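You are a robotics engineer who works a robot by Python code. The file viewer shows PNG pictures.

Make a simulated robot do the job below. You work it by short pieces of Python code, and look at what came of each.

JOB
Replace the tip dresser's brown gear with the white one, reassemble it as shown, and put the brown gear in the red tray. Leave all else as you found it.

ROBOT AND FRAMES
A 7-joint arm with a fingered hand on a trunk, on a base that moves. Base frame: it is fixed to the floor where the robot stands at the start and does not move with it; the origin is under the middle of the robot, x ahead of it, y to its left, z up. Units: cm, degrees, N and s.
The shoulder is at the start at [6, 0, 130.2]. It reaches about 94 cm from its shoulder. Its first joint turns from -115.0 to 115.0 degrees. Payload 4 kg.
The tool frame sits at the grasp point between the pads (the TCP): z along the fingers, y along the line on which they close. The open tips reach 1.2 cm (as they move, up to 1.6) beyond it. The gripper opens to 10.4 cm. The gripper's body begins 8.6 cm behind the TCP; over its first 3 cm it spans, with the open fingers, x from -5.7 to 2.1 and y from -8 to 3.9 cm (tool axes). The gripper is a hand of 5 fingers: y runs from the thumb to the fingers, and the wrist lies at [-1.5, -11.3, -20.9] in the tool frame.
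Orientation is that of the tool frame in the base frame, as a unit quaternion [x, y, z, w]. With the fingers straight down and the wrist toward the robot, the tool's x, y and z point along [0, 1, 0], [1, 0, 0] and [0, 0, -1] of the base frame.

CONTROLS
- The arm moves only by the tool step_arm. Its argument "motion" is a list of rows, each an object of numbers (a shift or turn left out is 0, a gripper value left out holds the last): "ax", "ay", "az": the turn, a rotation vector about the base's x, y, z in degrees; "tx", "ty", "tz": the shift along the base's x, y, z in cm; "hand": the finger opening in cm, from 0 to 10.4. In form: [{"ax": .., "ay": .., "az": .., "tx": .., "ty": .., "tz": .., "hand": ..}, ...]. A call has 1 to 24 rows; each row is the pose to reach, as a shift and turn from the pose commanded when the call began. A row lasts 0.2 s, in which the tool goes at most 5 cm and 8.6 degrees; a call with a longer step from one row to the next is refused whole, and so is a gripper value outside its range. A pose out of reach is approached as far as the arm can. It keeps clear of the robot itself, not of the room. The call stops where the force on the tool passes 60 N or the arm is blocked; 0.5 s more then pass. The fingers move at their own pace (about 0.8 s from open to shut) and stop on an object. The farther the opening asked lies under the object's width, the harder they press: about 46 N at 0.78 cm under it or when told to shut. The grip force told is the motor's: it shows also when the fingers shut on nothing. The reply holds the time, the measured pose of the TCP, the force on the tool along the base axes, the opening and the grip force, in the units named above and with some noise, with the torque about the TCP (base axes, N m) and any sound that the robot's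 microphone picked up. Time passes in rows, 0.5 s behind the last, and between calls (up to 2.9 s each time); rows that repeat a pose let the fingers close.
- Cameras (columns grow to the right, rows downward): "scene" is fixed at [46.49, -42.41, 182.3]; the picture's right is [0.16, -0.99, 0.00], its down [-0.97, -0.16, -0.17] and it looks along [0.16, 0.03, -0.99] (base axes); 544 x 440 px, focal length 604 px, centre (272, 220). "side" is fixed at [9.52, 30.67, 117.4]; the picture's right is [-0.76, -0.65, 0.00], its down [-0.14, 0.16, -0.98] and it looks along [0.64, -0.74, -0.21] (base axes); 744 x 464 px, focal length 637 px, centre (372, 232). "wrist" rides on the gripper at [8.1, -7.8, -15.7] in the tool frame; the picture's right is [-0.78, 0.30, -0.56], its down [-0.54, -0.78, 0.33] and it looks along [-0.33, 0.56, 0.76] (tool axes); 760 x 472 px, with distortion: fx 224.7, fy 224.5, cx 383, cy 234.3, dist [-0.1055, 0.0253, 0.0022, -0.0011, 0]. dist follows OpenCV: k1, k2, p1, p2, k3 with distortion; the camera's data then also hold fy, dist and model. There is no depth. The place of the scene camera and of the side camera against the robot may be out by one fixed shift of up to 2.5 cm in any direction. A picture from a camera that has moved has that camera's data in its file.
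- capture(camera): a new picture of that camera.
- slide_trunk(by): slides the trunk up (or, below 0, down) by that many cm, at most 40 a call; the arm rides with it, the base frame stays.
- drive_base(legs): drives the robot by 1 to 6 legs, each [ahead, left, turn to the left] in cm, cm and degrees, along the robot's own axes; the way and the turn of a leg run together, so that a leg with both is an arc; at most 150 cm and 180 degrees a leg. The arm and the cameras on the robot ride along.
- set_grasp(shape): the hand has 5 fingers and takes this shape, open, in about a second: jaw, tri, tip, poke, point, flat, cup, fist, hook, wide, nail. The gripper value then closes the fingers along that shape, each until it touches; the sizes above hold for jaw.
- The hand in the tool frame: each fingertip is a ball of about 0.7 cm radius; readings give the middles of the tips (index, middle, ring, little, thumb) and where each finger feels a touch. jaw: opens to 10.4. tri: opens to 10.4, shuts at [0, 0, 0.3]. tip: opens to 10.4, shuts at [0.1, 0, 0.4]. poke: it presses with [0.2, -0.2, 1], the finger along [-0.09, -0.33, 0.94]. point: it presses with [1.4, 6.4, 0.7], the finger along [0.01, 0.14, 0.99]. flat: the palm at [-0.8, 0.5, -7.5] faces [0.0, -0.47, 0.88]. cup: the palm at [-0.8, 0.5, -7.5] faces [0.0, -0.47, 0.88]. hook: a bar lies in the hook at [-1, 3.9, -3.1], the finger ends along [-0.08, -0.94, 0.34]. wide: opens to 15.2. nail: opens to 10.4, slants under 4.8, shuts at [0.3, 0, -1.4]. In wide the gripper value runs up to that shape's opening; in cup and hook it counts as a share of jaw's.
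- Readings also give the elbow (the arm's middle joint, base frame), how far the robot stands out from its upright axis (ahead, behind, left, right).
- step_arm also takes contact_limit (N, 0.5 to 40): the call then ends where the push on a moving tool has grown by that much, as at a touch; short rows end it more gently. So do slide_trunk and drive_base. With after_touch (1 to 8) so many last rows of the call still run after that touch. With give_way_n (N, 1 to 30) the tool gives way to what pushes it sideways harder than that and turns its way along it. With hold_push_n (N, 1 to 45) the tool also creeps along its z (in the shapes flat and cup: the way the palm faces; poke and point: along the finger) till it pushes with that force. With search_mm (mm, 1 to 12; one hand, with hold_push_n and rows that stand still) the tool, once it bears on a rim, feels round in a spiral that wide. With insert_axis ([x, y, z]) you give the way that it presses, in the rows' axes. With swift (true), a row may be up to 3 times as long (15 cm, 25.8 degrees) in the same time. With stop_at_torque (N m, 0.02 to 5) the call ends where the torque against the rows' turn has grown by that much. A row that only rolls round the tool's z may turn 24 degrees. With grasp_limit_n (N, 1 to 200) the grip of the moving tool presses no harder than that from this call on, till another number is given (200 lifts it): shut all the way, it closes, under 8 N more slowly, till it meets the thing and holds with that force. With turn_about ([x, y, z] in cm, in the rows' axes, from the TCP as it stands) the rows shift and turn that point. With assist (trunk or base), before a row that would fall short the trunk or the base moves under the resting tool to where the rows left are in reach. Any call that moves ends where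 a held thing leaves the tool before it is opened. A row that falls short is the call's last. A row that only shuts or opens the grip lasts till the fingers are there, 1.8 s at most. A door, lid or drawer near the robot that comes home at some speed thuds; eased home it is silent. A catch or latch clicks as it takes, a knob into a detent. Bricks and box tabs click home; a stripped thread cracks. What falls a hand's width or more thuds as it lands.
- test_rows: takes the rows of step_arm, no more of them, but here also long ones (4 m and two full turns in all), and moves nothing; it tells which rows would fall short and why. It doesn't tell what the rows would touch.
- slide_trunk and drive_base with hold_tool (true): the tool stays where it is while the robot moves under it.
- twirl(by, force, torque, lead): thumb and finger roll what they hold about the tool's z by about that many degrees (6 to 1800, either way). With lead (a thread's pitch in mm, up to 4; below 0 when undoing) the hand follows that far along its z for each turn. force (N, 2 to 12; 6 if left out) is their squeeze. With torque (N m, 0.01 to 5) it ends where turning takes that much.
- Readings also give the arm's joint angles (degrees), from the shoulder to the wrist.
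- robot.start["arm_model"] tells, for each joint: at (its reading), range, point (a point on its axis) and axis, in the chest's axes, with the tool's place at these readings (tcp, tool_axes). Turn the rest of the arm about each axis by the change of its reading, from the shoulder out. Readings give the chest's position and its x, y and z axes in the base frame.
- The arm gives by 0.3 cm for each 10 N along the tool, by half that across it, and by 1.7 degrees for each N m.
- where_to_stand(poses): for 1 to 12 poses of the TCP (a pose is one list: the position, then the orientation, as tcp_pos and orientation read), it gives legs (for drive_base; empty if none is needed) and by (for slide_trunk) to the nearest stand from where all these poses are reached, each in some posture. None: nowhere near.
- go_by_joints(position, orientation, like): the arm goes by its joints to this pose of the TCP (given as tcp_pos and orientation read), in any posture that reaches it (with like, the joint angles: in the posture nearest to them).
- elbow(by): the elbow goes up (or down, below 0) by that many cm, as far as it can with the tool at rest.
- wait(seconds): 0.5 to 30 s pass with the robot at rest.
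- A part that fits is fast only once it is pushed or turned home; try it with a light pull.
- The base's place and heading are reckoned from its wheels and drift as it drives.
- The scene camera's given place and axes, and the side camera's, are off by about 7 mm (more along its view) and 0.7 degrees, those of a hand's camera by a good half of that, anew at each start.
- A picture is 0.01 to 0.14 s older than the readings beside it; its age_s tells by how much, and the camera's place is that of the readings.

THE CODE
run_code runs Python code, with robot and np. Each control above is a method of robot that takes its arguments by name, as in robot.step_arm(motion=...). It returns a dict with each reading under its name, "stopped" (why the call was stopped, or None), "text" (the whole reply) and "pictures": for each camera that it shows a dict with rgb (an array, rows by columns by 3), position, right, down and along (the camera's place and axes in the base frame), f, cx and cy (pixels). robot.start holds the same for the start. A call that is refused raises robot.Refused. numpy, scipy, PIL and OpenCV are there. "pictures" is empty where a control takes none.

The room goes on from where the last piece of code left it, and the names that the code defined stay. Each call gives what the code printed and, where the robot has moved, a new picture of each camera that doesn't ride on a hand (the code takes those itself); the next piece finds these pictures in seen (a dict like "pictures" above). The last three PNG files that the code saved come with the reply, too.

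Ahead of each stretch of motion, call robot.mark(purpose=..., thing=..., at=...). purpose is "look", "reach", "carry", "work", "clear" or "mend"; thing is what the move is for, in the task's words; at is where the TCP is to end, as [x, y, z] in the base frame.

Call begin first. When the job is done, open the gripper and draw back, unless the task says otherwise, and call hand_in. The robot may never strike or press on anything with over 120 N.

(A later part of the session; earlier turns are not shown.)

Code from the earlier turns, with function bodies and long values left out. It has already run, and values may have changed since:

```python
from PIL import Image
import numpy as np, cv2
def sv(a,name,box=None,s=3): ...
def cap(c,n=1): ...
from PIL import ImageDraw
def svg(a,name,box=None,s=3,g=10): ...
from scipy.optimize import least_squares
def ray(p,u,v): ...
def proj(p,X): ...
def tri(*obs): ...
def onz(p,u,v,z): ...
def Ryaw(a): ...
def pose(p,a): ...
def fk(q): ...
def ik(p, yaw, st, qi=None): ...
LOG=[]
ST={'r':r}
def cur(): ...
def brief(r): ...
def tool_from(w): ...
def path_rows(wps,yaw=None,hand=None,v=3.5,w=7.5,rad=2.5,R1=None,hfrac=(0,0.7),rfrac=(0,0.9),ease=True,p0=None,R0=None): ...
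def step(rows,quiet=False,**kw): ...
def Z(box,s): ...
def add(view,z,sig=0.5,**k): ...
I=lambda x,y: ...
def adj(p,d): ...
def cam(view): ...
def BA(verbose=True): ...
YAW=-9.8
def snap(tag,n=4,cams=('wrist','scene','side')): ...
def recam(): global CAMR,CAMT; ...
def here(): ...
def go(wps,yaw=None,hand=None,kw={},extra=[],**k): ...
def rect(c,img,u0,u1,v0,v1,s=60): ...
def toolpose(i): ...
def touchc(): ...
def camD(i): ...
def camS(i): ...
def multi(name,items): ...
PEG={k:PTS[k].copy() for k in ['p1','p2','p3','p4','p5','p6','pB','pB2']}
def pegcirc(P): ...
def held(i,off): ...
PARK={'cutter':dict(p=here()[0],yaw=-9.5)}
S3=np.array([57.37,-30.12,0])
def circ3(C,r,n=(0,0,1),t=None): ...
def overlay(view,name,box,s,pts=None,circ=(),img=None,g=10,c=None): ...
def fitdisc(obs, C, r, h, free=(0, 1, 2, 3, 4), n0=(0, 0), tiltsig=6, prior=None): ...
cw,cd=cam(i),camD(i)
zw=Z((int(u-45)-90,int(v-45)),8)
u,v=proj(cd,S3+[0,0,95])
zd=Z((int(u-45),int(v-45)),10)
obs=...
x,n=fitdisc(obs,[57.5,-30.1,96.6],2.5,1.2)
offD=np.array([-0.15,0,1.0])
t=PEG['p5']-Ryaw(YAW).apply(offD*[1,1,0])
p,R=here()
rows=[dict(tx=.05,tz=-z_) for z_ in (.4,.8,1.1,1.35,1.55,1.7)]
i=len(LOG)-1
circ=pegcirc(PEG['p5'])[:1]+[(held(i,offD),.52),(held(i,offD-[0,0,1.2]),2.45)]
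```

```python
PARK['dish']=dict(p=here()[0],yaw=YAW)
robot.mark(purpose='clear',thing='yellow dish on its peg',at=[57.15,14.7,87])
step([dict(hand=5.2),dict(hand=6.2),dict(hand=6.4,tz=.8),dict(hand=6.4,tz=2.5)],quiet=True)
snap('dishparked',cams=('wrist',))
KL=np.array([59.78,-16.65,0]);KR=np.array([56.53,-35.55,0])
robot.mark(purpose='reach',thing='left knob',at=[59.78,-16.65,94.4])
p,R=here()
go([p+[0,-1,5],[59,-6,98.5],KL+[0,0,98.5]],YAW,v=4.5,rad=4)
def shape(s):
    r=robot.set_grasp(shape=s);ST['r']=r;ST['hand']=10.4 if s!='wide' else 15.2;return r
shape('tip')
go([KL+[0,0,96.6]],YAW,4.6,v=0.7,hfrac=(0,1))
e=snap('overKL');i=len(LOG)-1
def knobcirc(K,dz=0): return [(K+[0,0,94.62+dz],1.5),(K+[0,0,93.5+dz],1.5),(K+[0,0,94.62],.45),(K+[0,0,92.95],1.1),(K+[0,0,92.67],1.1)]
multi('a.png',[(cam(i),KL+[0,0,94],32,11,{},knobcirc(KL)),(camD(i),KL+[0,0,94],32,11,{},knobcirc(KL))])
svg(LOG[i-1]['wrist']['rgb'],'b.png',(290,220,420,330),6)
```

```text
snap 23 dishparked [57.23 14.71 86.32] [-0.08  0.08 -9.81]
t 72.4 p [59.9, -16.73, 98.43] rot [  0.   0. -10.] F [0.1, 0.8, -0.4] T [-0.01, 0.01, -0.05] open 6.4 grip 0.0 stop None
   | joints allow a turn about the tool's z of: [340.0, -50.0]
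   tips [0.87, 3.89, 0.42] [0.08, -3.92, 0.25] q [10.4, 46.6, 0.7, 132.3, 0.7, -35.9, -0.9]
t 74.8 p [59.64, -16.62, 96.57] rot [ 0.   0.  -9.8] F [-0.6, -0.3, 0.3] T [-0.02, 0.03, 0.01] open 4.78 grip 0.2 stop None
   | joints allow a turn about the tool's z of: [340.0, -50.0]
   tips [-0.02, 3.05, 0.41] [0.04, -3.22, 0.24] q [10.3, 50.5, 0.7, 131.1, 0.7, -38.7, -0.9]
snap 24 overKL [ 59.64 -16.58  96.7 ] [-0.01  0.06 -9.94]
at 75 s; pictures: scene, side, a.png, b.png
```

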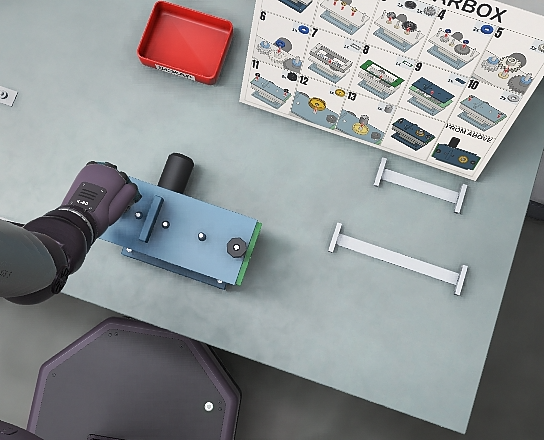

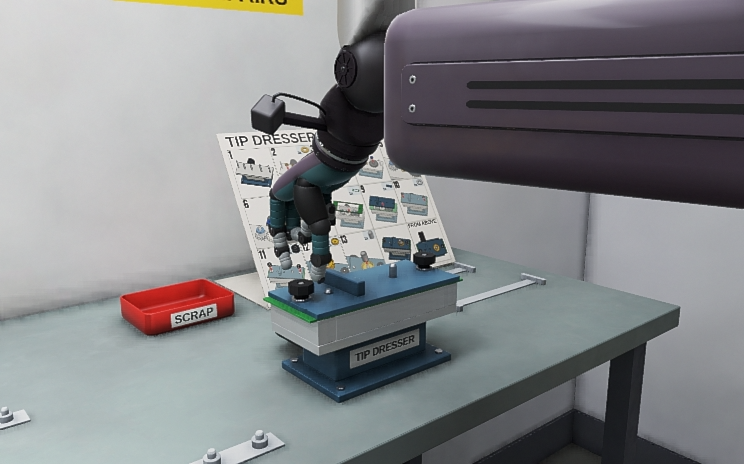

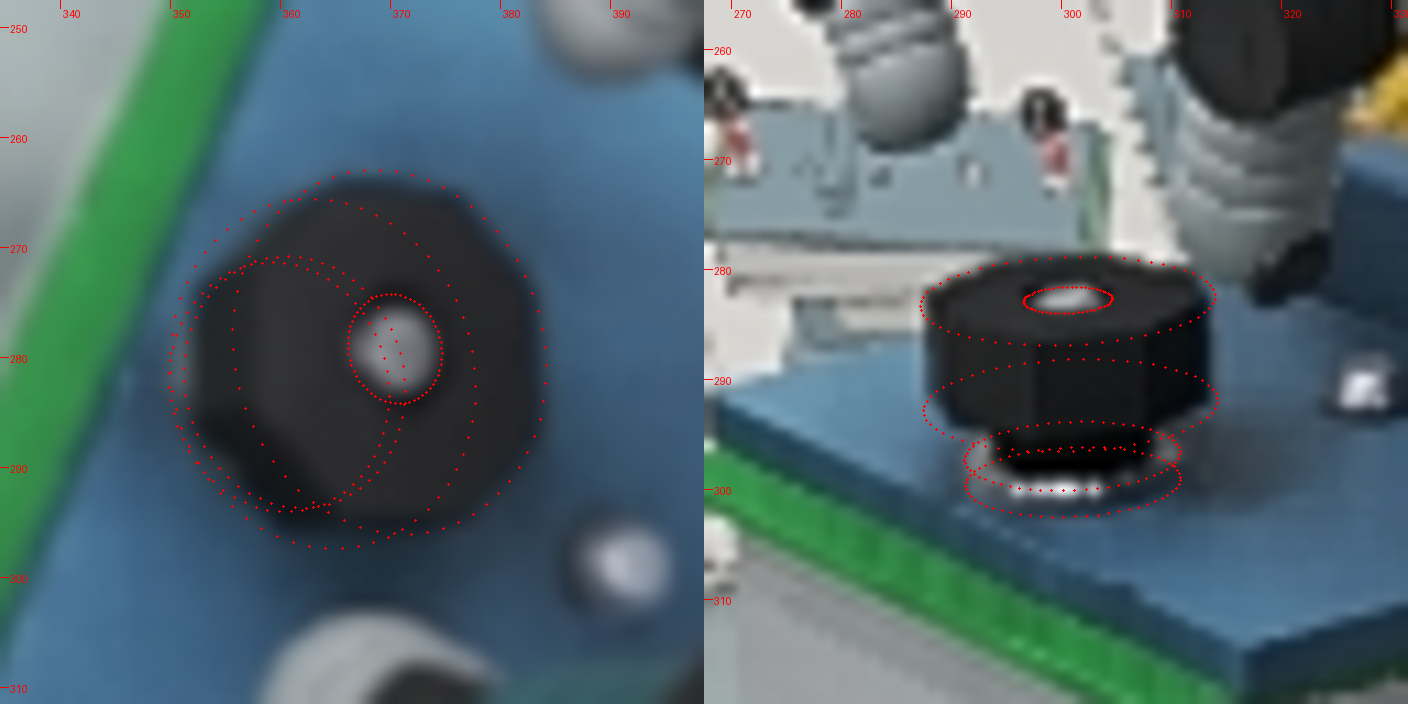

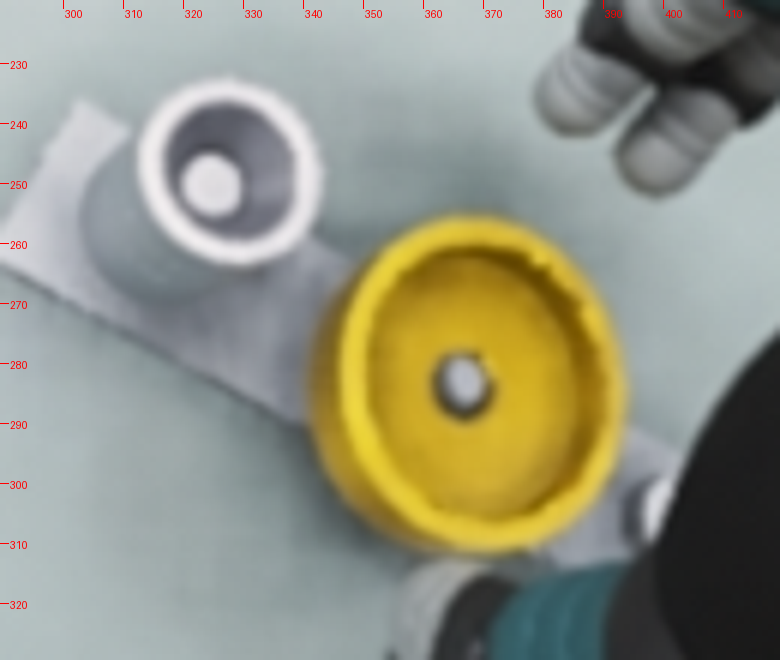

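```python
go([KL+[0,0,94.45]],YAW,3.8,v=1.2)
e=snap('atKL');i0=len(LOG)-1
robot.mark(purpose='work',thing='unscrew the left knob',at=[59.78,-16.65,96.2])
r=robot.twirl(by=-360,lead=-2.0,force=6);ST['r']=r;brief(r)
e=snap('KLturn1');i=len(LOG)-1
multi('a.png',[(cam(i0),KL+[0,0,94],32,11,{},knobcirc(KL)[:1]),(cam(i),KL+[0,0,94],32,11,{},knobcirc(KL)[:1])])
multi('b.png',[(camD(i0),KL+[0,0,94],32,11,{},knobcirc(KL)[:1]),(camD(i),KL+[0,0,94],32,11,{},knobcirc(KL)[:1])])
```

```text
t 75.9 p [59.79, -16.61, 94.48] rot [ 0.   0.  -9.8] F [0.1, -1.0, -0.8] T [-0.02, 0.0, 0.0] open 3.47 grip 0.0 stop None
   | joints allow a turn about the tool's z of: [340.0, -340.0]
   tips [0.03, 2.6, 0.38] [-0.02, -2.73, 0.3] q [10.2, 55.0, 0.7, 129.2, 0.8, -41.3, -0.9]
snap 25 atKL [ 59.79 -16.5   94.5 ] [ 0.03  0.06 -9.82]
t 103.4 p [59.85, -16.66, 94.94] rot [ -0.7   0.7 170.2] F [-0.1, 0.2, -0.1] T [-0.05, 0.01, 0.0] open 3.48 grip 0.1 stop None
   | mean force: [0.1, 0.07, 0.03]
   | fingers rolled: -360.0
   | strokes: 3
   tips [0.1, 2.4, 0.41] [0.01, -2.46, 0.25] q [-27.7, 78.9, -51.1, 86.9, -129.3, -82.9, -30.7]
snap 26 KLturn1 [ 59.63 -16.94  94.78] [ -0.49   0.71 170.18]
at 103 s; pictures: scene, side, a.png, b.png
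```

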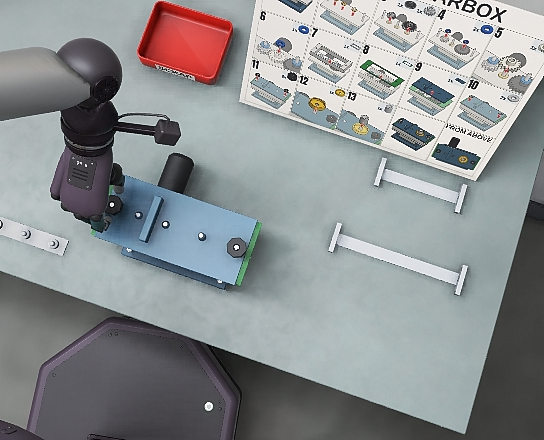

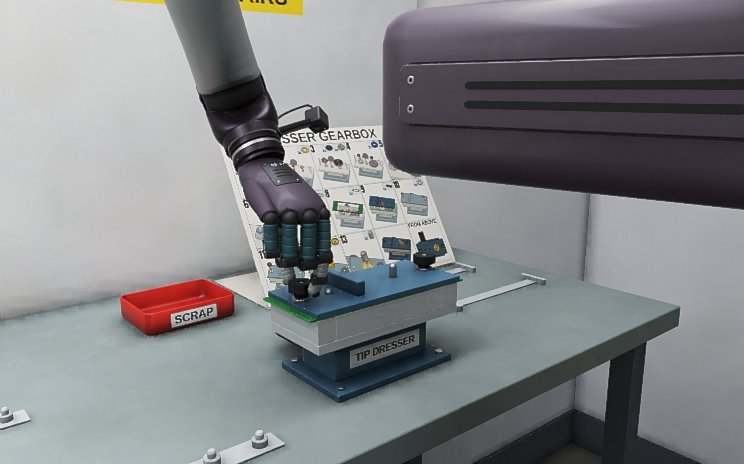

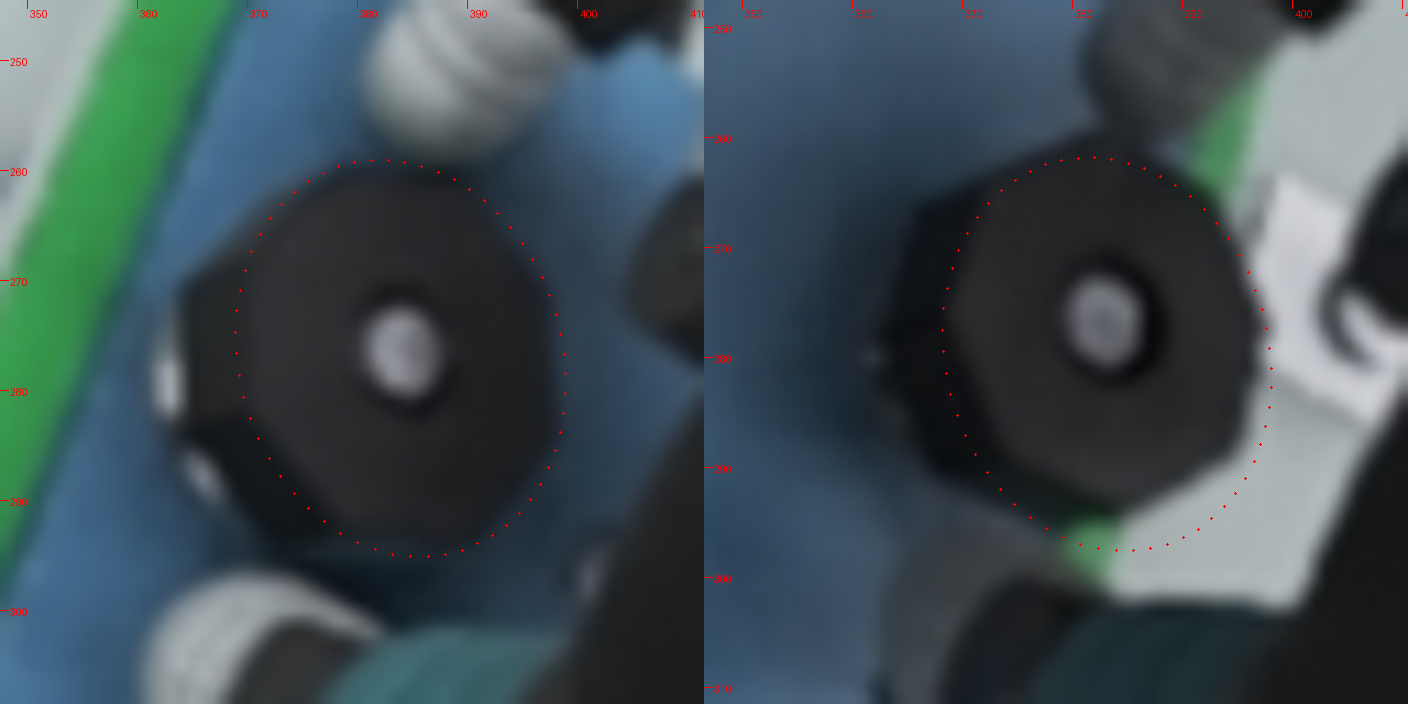

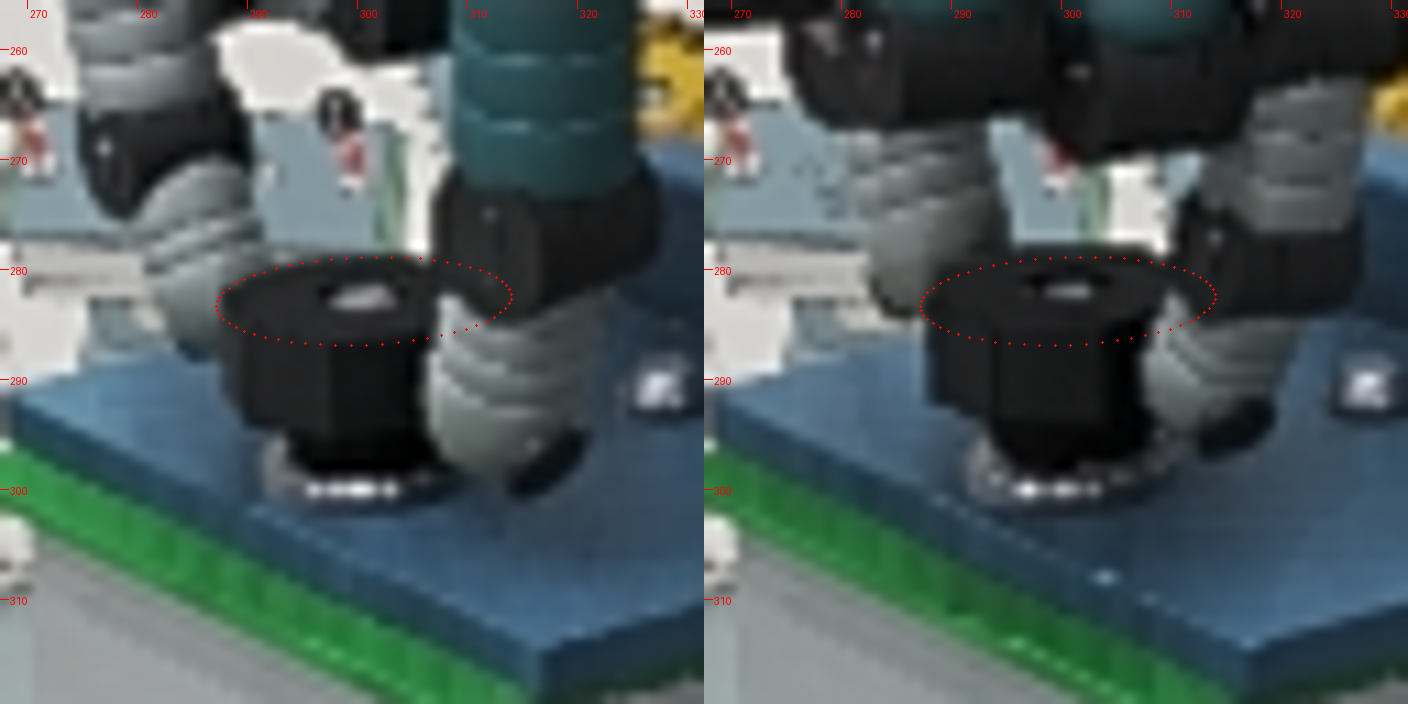

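```python
rows=[dict(az=-a,hand=4.2) for a in [0,12,32,54,76,98,120,142,164,186,208,230,248,260]]
print(robot.test_rows(motion=rows)['text'])
r=step(rows)
e=snap('KLback');i=len(LOG)-1
multi('a.png',[(cam(i),KL+[0,0,94],32,11,{},knobcirc(KL,.15)[:1]),(camD(i),KL+[0,0,94],32,11,{},knobcirc(KL,.15)[:1])])
```

```text
every row is in reach
fingertips at the last pose, as now bent (base frame): [[59.9, -19.1, 94.4], [58.8, -16.4, 99.7], [57.2, -16.1, 100.4], [56.0, -16.1, 101.1], [59.7, -14.2, 94.6]]
t 107.1 p [59.72, -16.79, 94.89] rot [  0.4   0.1 -89.9] F [0.9, -0.6, 0.9] T [0.02, -0.02, -0.02] open 4.15 grip 0.0 stop None
   | joints allow a turn about the tool's z of: [140.0, -360.0]
   tips [-0.05, 2.79, 0.34] [0.02, -2.81, 0.28] q [-52.9, 74.4, -49.7, 112.8, 36.7, 25.6, 80.4]
snap 27 KLback [ 59.63 -16.93  94.87] [  0.51   0.09 -89.89]
at 107 s; pictures: scene, side, a.png
```

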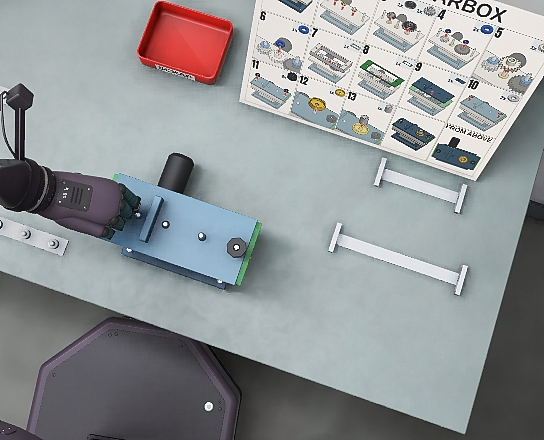

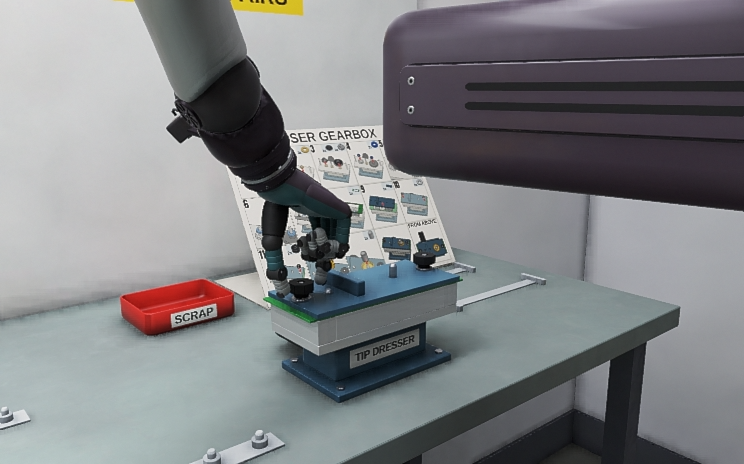

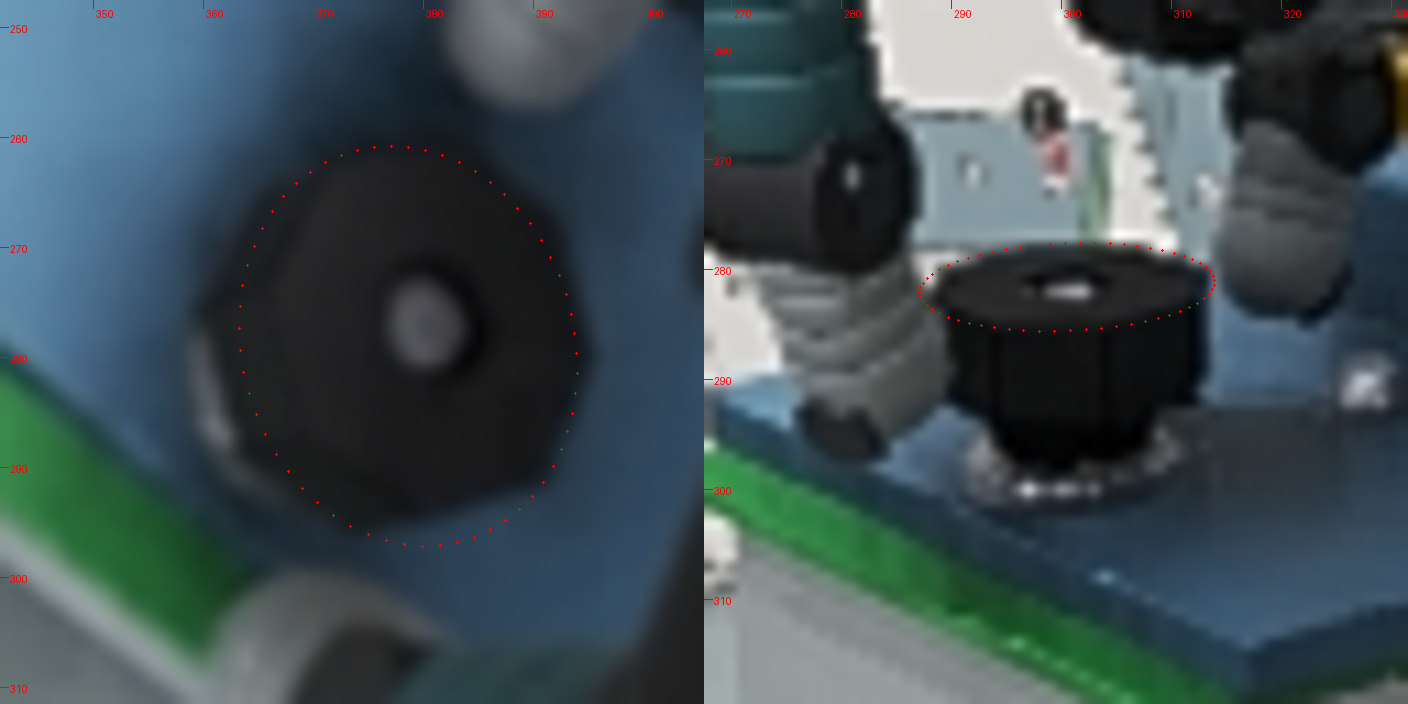

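```python
def rel(i,uv,z):
    X=onz(cam(i),*uv,z);p,R=toolpose(i);return X,R.inv().apply(X-p)
print(rel(24,(370.5,279.3),94.66),rel(25,(384.2,276.4),94.66),rel(26,(383.2,276.5),94.66),rel(27,(380.4,276.8),94.66),sep='\n')
for i in (24,25,26,27): print(LOG[i]['r']['tcp_pos'],toolpose(i)[0],LOG[i]['r']['chest position'])
svg(LOG[26]['wrist']['rgb'],'a.png',None,2,50)
svg(LOG[27]['wrist']['rgb'],'b.png',None,2,50)
```

```text
(array([ 59.76, -16.63,  94.66]), array([-0.04,  0.12,  2.04]))
(array([ 59.78, -16.59,  94.66]), array([-0.08, -0.  , -0.16]))
(array([ 59.58, -16.77,  94.66]), array([-0.15,  0.08,  0.12]))
(array([ 59.68, -16.89,  94.66]), array([ 0.04, -0.03,  0.21]))
[59.64, -16.62, 96.57] [ 59.64 -16.58  96.7 ] [16.61, -11.78, 130.37]
[59.79, -16.61, 94.48] [ 59.79 -16.5   94.5 ] [16.62, -11.78, 130.37]
[59.85, -16.66, 94.94] [ 59.63 -16.94  94.78] [16.75, -11.59, 130.35]
[59.72, -16.79, 94.89] [ 59.63 -16.93  94.87] [16.64, -11.72, 130.28]
at 107 s; pictures: a.png, b.png
```

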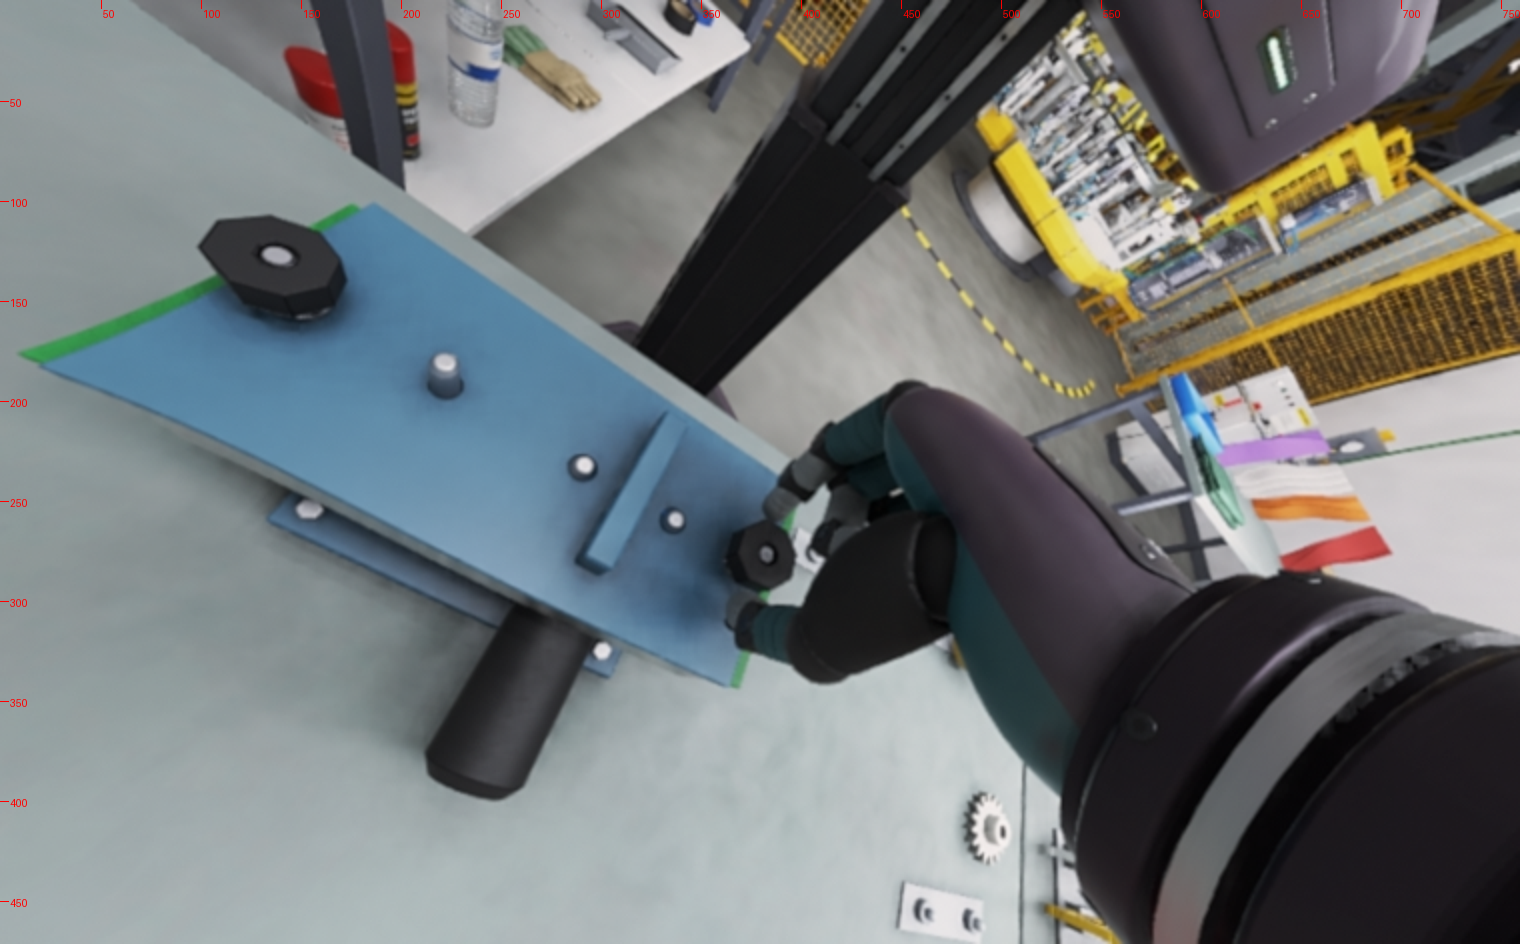

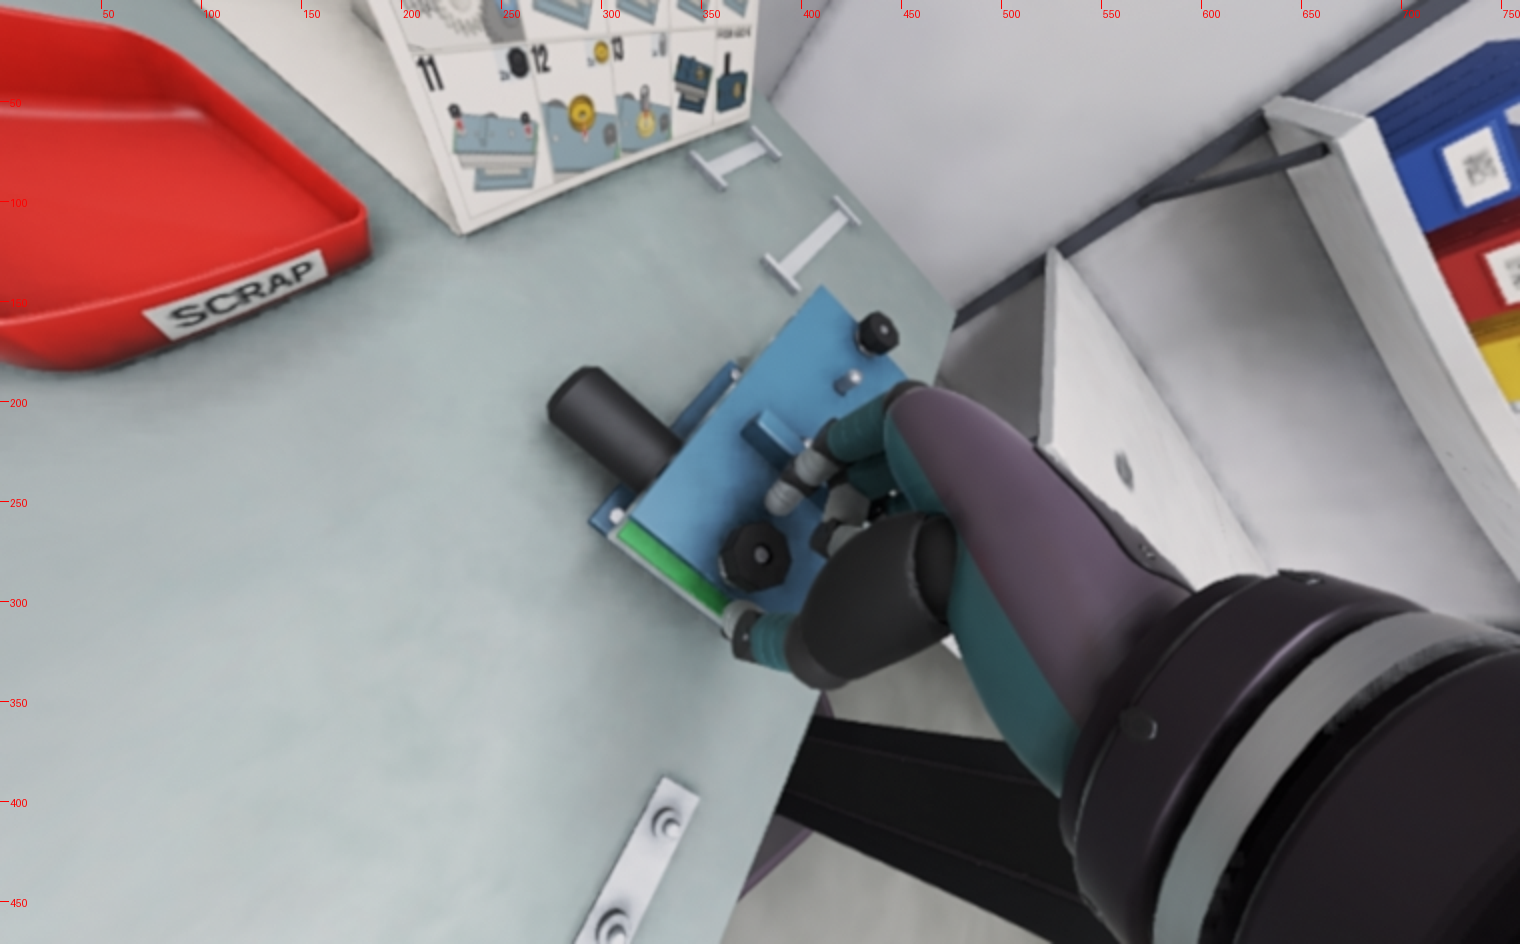

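```python
step([dict(tz=-.2,hand=3.8),dict(tz=-.35,hand=3.6)])
r=robot.twirl(by=-720,lead=-1.5,force=6);ST['r']=r;brief(r)
e=snap('KLturn2');i=len(LOG)-1
multi('a.png',[(cam(i),KL+[0,0,94],32,11,{},knobcirc(KL,.45)[:1]),(camD(i),KL+[0,0,94],32,11,{},knobcirc(KL,.45)[:1])])
```

```text
t 108.2 p [59.76, -16.77, 94.51] rot [  0.6   0.1 -89.7] F [1.1, 0.3, -0.2] T [0.02, 0.03, 0.03] open 3.57 grip 0.0 stop None
   | joints allow a turn about the tool's z of: [140.0, -360.0]
   tips [0.09, 2.5, 0.46] [0.02, -2.74, 0.36] q [-52.7, 74.9, -49.3, 112.5, 36.8, 25.3, 80.5]
t 160.6 p [59.66, -16.69, 94.85] rot [ 0.1 -0.6 90. ] F [-0.3, -0.6, 0.5] T [0.04, 0.01, -0.03] open 2.66 grip 0.0 stop None
   | mean force: [-0.2, -0.34, 0.15]
   | fingers rolled: -720.0
   | strokes: 5
   tips [0.03, 2.34, 0.44] [-0.03, -2.2, 0.28] q [-9.3, 69.0, -40.7, 101.8, -98.4, -76.6, 10.1]
snap 28 KLturn2 [ 59.56 -16.56  94.78] [ 0.15 -0.62 90.05]
at 161 s; pictures: scene, side, a.png
```

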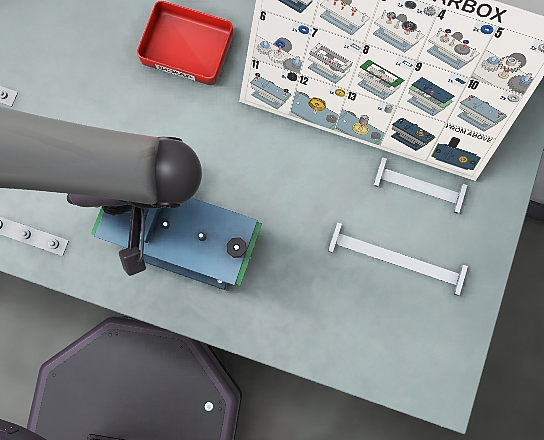

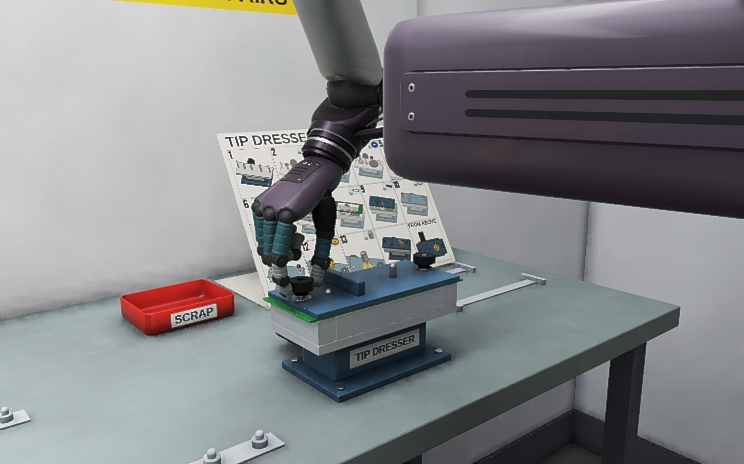

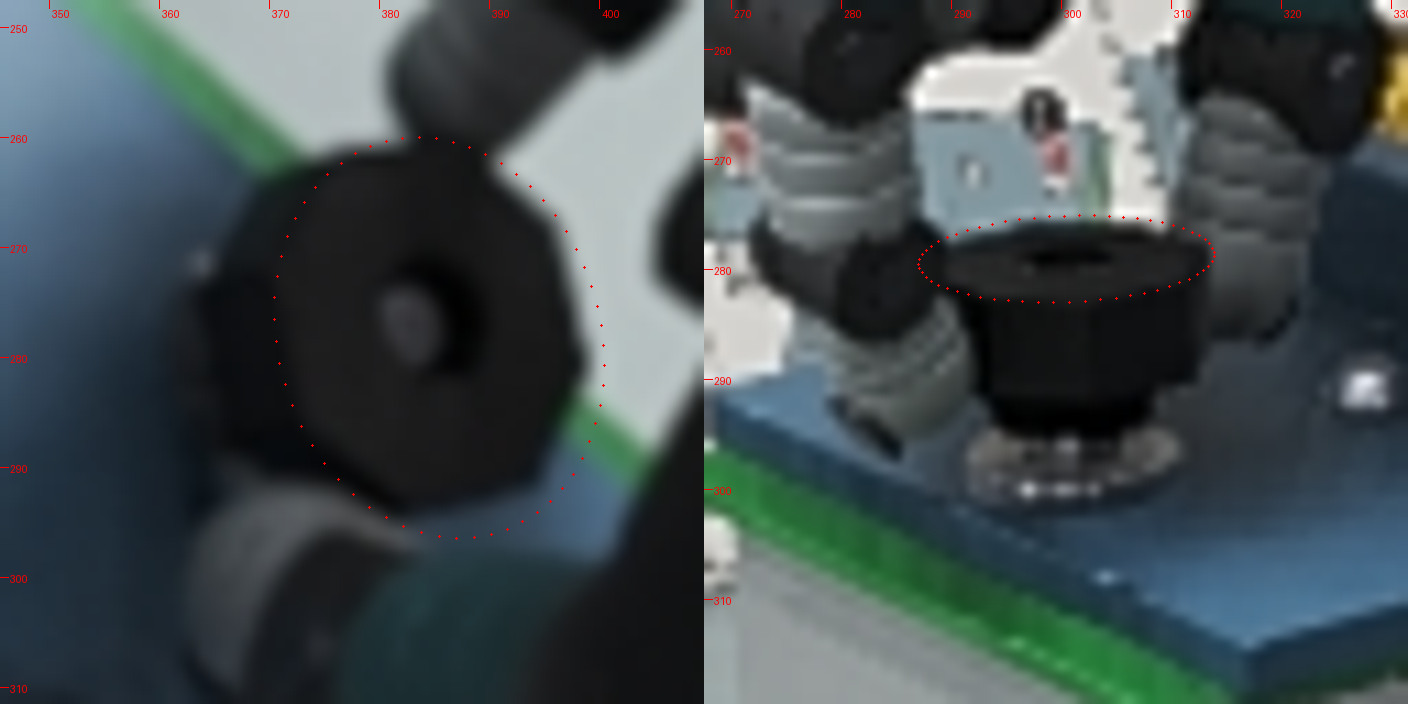

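```python
import time
t0=time.time()
def swing(a,hand=4.0,d=(0,0,0)):
    n=int(np.ceil(abs(a)/22))+1
    t=np.linspace(0,1,n+1)[1:];s=np.cumsum(np.r_[.5,np.ones(n-2),.5]);s/=s[-1]
    rows=[dict(hand=hand,tx=d[0],ty=d[1],tz=d[2])]+[dict(az=a*x,hand=hand,tx=d[0],ty=d[1],tz=d[2]) for x in s]
    return step(rows)
swing(-180,3.8)
r=robot.twirl(by=-1800,lead=-1.25,force=6);ST['r']=r;brief(r)
e=snap('KLturn3');i=len(LOG)-1
multi('a.png',[(cam(i),KL+[0,0,94.5],32,11,{},knobcirc(KL,1.0)[:1]),(camD(i),KL+[0,0,94.5],32,11,{},knobcirc(KL,1.0)[:1])])
print(time.time()-t0)
```

```text
t 168.2 p [59.61, -16.66, 94.9] rot [ -0.7  -0.4 -90.1] F [1.1, -0.7, 0.9] T [-0.01, -0.02, -0.01] open 3.31 grip 0.1 stop None
   | joints allow a turn about the tool's z of: [140.0, -360.0]
   tips [-0.02, 2.46, 0.36] [0.01, -2.7, 0.38] q [-57.6, 79.5, -55.0, 112.2, 46.6, 31.2, 73.5]
t 193.5 p [59.79, -16.79, 95.6] rot [  -1.1   -0.4 -140.1] F [-0.4, -0.3, -0.5] T [0.01, 0.05, -0.03] open 2.17 grip 6.3 stop it has come off its thread and is still held
   | touch: [[0.1, 1.29, 0.37], -, -, -, [0.02, -1.6, 0.31]]
   | fingers rolled: -490.0
   | strokes: 3
   | stopped: it has come off its thread and is still held
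   tips [0.04, 1.68, 0.42] [0.07, -2.07, 0.34] q [-35.7, 70.3, -42.1, 95.2, -157.6, -59.7, -51.7]
snap 29 KLturn3 [ 59.5  -16.9   95.51] [  -1.03   -0.38 -140.  ]
25.190460443496704
at 194 s; pictures: scene, side, a.png
```

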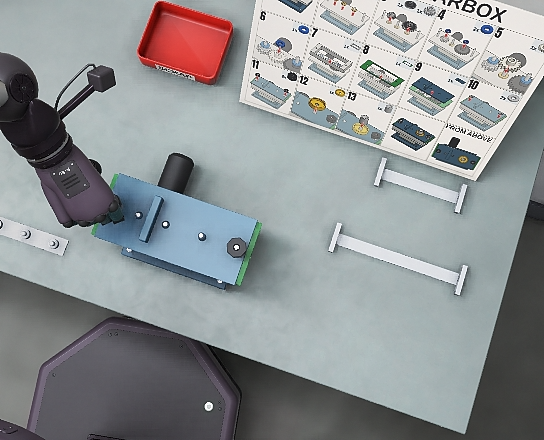

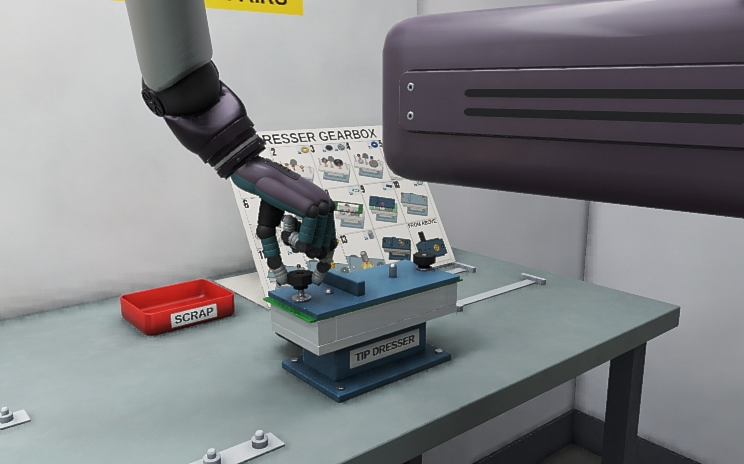

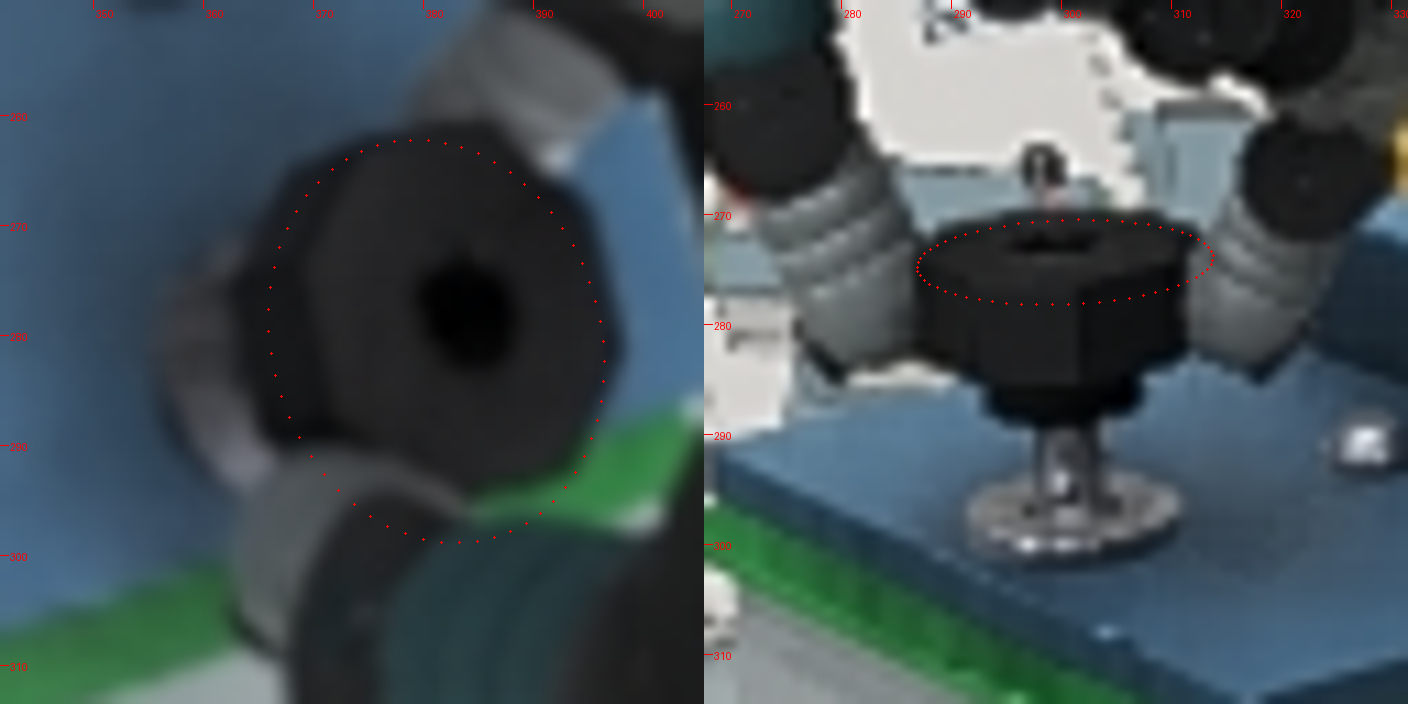

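```python
def ray_tool(i,uv,zt):
    c=cam(i);o,d=ray(c,*uv);p,R=toolpose(i);o=R.inv().apply(o-p);d=R.inv().apply(d);return o+d*(zt-o[2])/d[2]
print(ray_tool(29,(384,277.8),-0.22))
offK=np.r_[ray_tool(29,(384,277.8),-0.22)[:2],1.48]
def rows_turn(wps,daz,n,hand=None,rfrac=(0,1),p0=None,ease=True,rad=3):
    # path through waypoints in n rows, with a turn about z of any size
    if p0 is None:p0,R0=here()
    L=sum(np.linalg.norm(np.array(b)-np.array(a)) for a,b in zip([p0]+list(wps[:-1]),wps))
    for v in np.linspace(.05,8,800):
        rows=path_rows(wps,None,hand,v=v,p0=p0,R0=Ryaw(0),ease=ease,rad=rad)
        if len(rows)<=n:break
    m=len(rows)
    for j,x in enumerate(rows): x['az']=round(float(daz*np.clip(((j+1)/m-rfrac[0])/(rfrac[1]-rfrac[0]),0,1)),2)
    return rows
robot.mark(purpose='carry',thing='left knob to a parking peg',at=[56.2,9.7,84.3])
step([dict(tz=z_) for z_ in (.3,.8,1.4,2.0)],contact_limit=4)
p,R=here()
rows=rows_turn([p+[0,2,2],[58,-4,98.5],[56.5,7,93]],-170,21)
print(robot.test_rows(motion=rows)['text'])
r=step(rows)
t=PEG['p4']-Ryaw(YAW).apply(offK*[1,1,0]);t[2]=86.0
go([t+[0,0,2],t],YAW,v=2.5,w=8,rfrac=(0,.9),ease=False)
e=snap('hover4',cams=('wrist',));i=len(LOG)-1
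circ=pegcirc(PEG['p4'])+[(held(i,offK-[0,0,1.7]),1.45),(held(i,offK-[0,0,1.7]),.5),(held(i,offK),.85),(PEG['p5'],.4)]
multi('a.png',[(cam(i),PEG['p4']+[0,1,0],55,10,{},circ)])
print(held(i,offK)-PEG['p4'])
```

```text
[-0.08 -0.15 -0.22]
t 195.0 p [59.73, -16.63, 97.64] rot [  -1.1   -0.4 -140.1] F [-0.7, -0.9, -0.2] T [-0.02, -0.01, 0.02] open 1.93 grip 15.0 stop None
   | touch: [[0.07, 1.3, 0.36], -, -, -, [-0.01, -1.57, 0.3]]
   | joints allow a turn about the tool's z of: [360.0, -110.0]
   tips [-0.04, 1.58, 0.34] [-0.02, -2.02, 0.32] q [-40.4, 70.9, -49.2, 96.6, -152.1, -63.4, -57.2]
every row is in reach
fingertips at the last pose, as now bent (base frame): [[57.5, 8.2, 92.6], [56.9, 6.2, 98.8], [58.2, 5.0, 99.5], [58.9, 4.1, 100.0], [55.2, 5.5, 92.6]]
t 199.7 p [56.51, 6.91, 92.95] rot [ 0.4 -0.4 49.9] F [-0.2, -0.1, 0.3] T [-0.03, -0.03, -0.01] open 1.93 grip 15.2 stop None
   | touch: [[0.06, 1.26, 0.41], -, -, -, [0.03, -1.53, 0.3]]
   | joints allow a turn about the tool's z of: [240.0, -310.0]
   tips [-0.04, 1.58, 0.34] [-0.02, -2.02, 0.32] q [-46.2, 63.7, -28.3, 123.4, -38.5, -53.5, 28.7]
t 202.3 p [56.4, 9.8, 86.04] rot [-0.2 -0.2 -9.6] F [-0.1, 0.5, -0.5] T [-0.02, 0.02, 0.0] open 1.88 grip 14.9 stop None
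   | touch: [[0.07, 1.32, 0.42], -, -, -, [-0.01, -1.48, 0.3]]
   | joints allow a turn about the tool's z of: [170.0, -360.0]
   tips [-0.04, 1.58, 0.34] [-0.02, -2.02, 0.32] q [-70.7, 76.0, -25.5, 112.5, 34.2, -20.2, 42.4]
snap 30 hover4 [56.52  9.82 85.95] [-0.26 -0.13 -9.6 ]
[0.13 0.05 0.83]
at 202 s; pictures: scene, side, a.png
```

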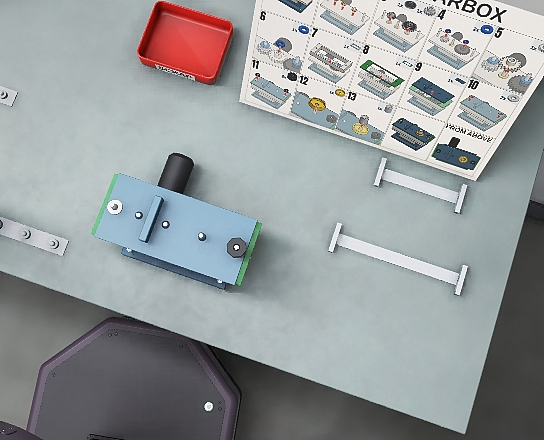

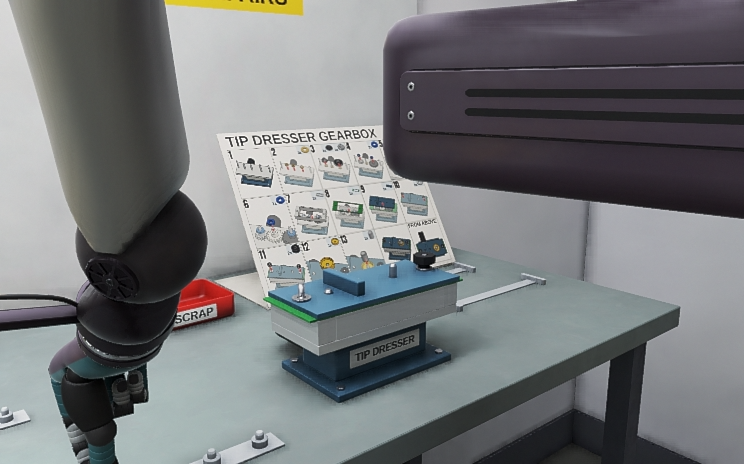

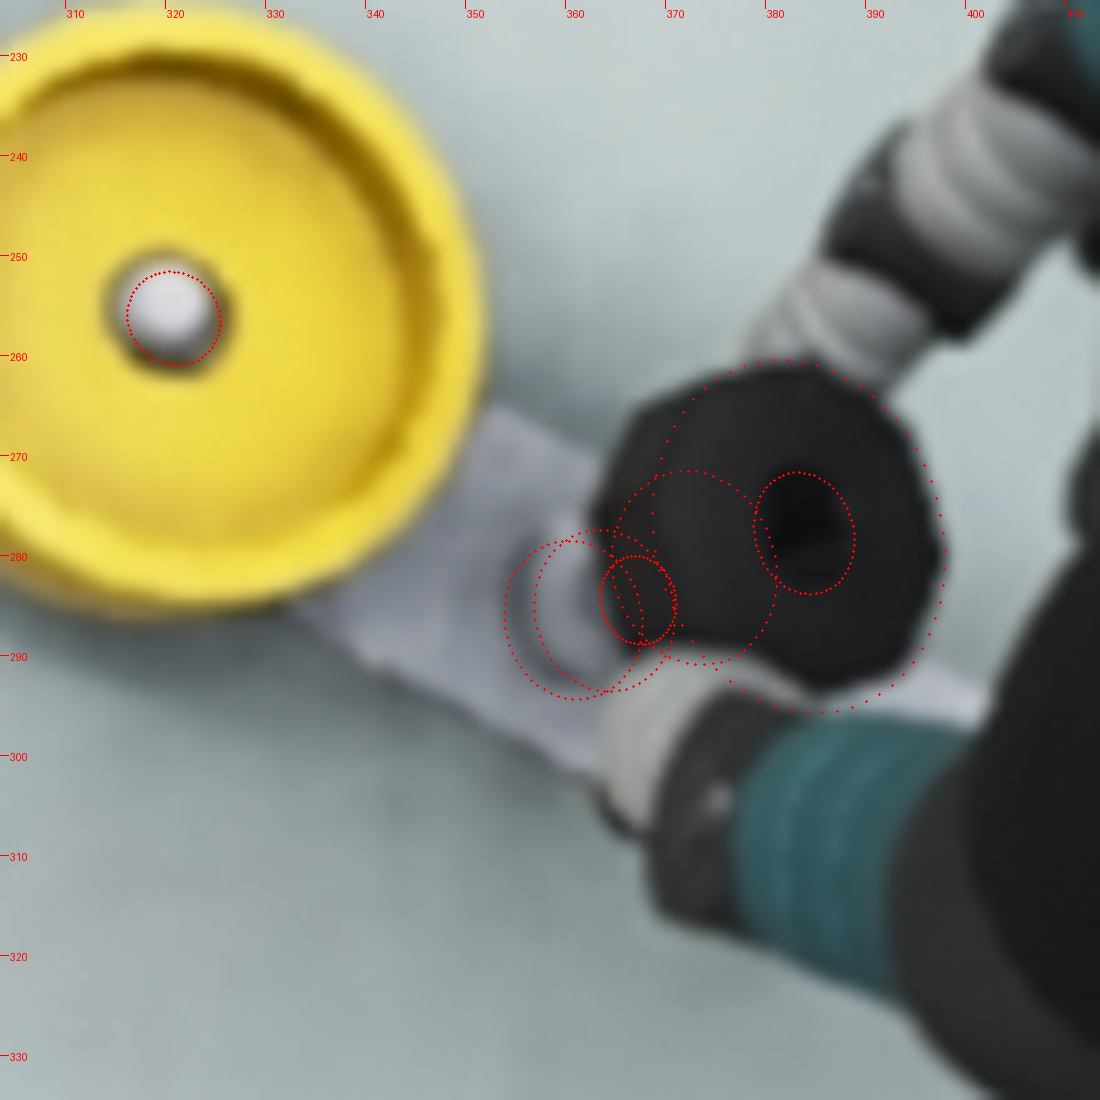

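```python
rows=[dict(tx=-.05,ty=-.05,tz=-z_) for z_ in (.4,.8,1.1,1.35,1.55,1.7,1.8)]
r=step(rows,contact_limit=2.5)
e=snap('seat4',cams=('wrist',));i=len(LOG)-1
circ=pegcirc(PEG['p4'])[:1]+[(held(i,offK-[0,0,1.7]),1.45),(held(i,offK-[0,0,1.7]),.5),(PEG['p5'],.4)]
multi('a.png',[(cam(i),PEG['p4']+[0,1,0],55,10,{},circ)])
```

```text
t 204.4 p [56.3, 9.7, 84.55] rot [-0.3  0.  -9.6] F [-0.1, -0.1, 0.1] T [-0.02, -0.02, 0.01] open 1.92 grip 15.1 stop stopped in row 7: the force on the tool changed by as much as was asked; the commanded pose now lies on the row's line, as far along as the tool got
   | touch: [[0.04, 1.31, 0.34], -, -, -, [0.04, -1.56, 0.28]]
   | joints allow a turn about the tool's z of: [170.0, -360.0]
   | stopped in row 7: the force on the tool changed by as much as was asked; the commanded pose now lies on the row's line, as far along as the tool got
   tips [-0.04, 1.58, 0.34] [0.13, -2.02, 0.29] q [-70.3, 78.4, -24.8, 110.7, 34.8, -20.9, 42.6]
snap 31 seat4 [56.3   9.68 84.41] [-0.32  0.1  -9.61]
at 204 s; pictures: scene, side, a.png
```

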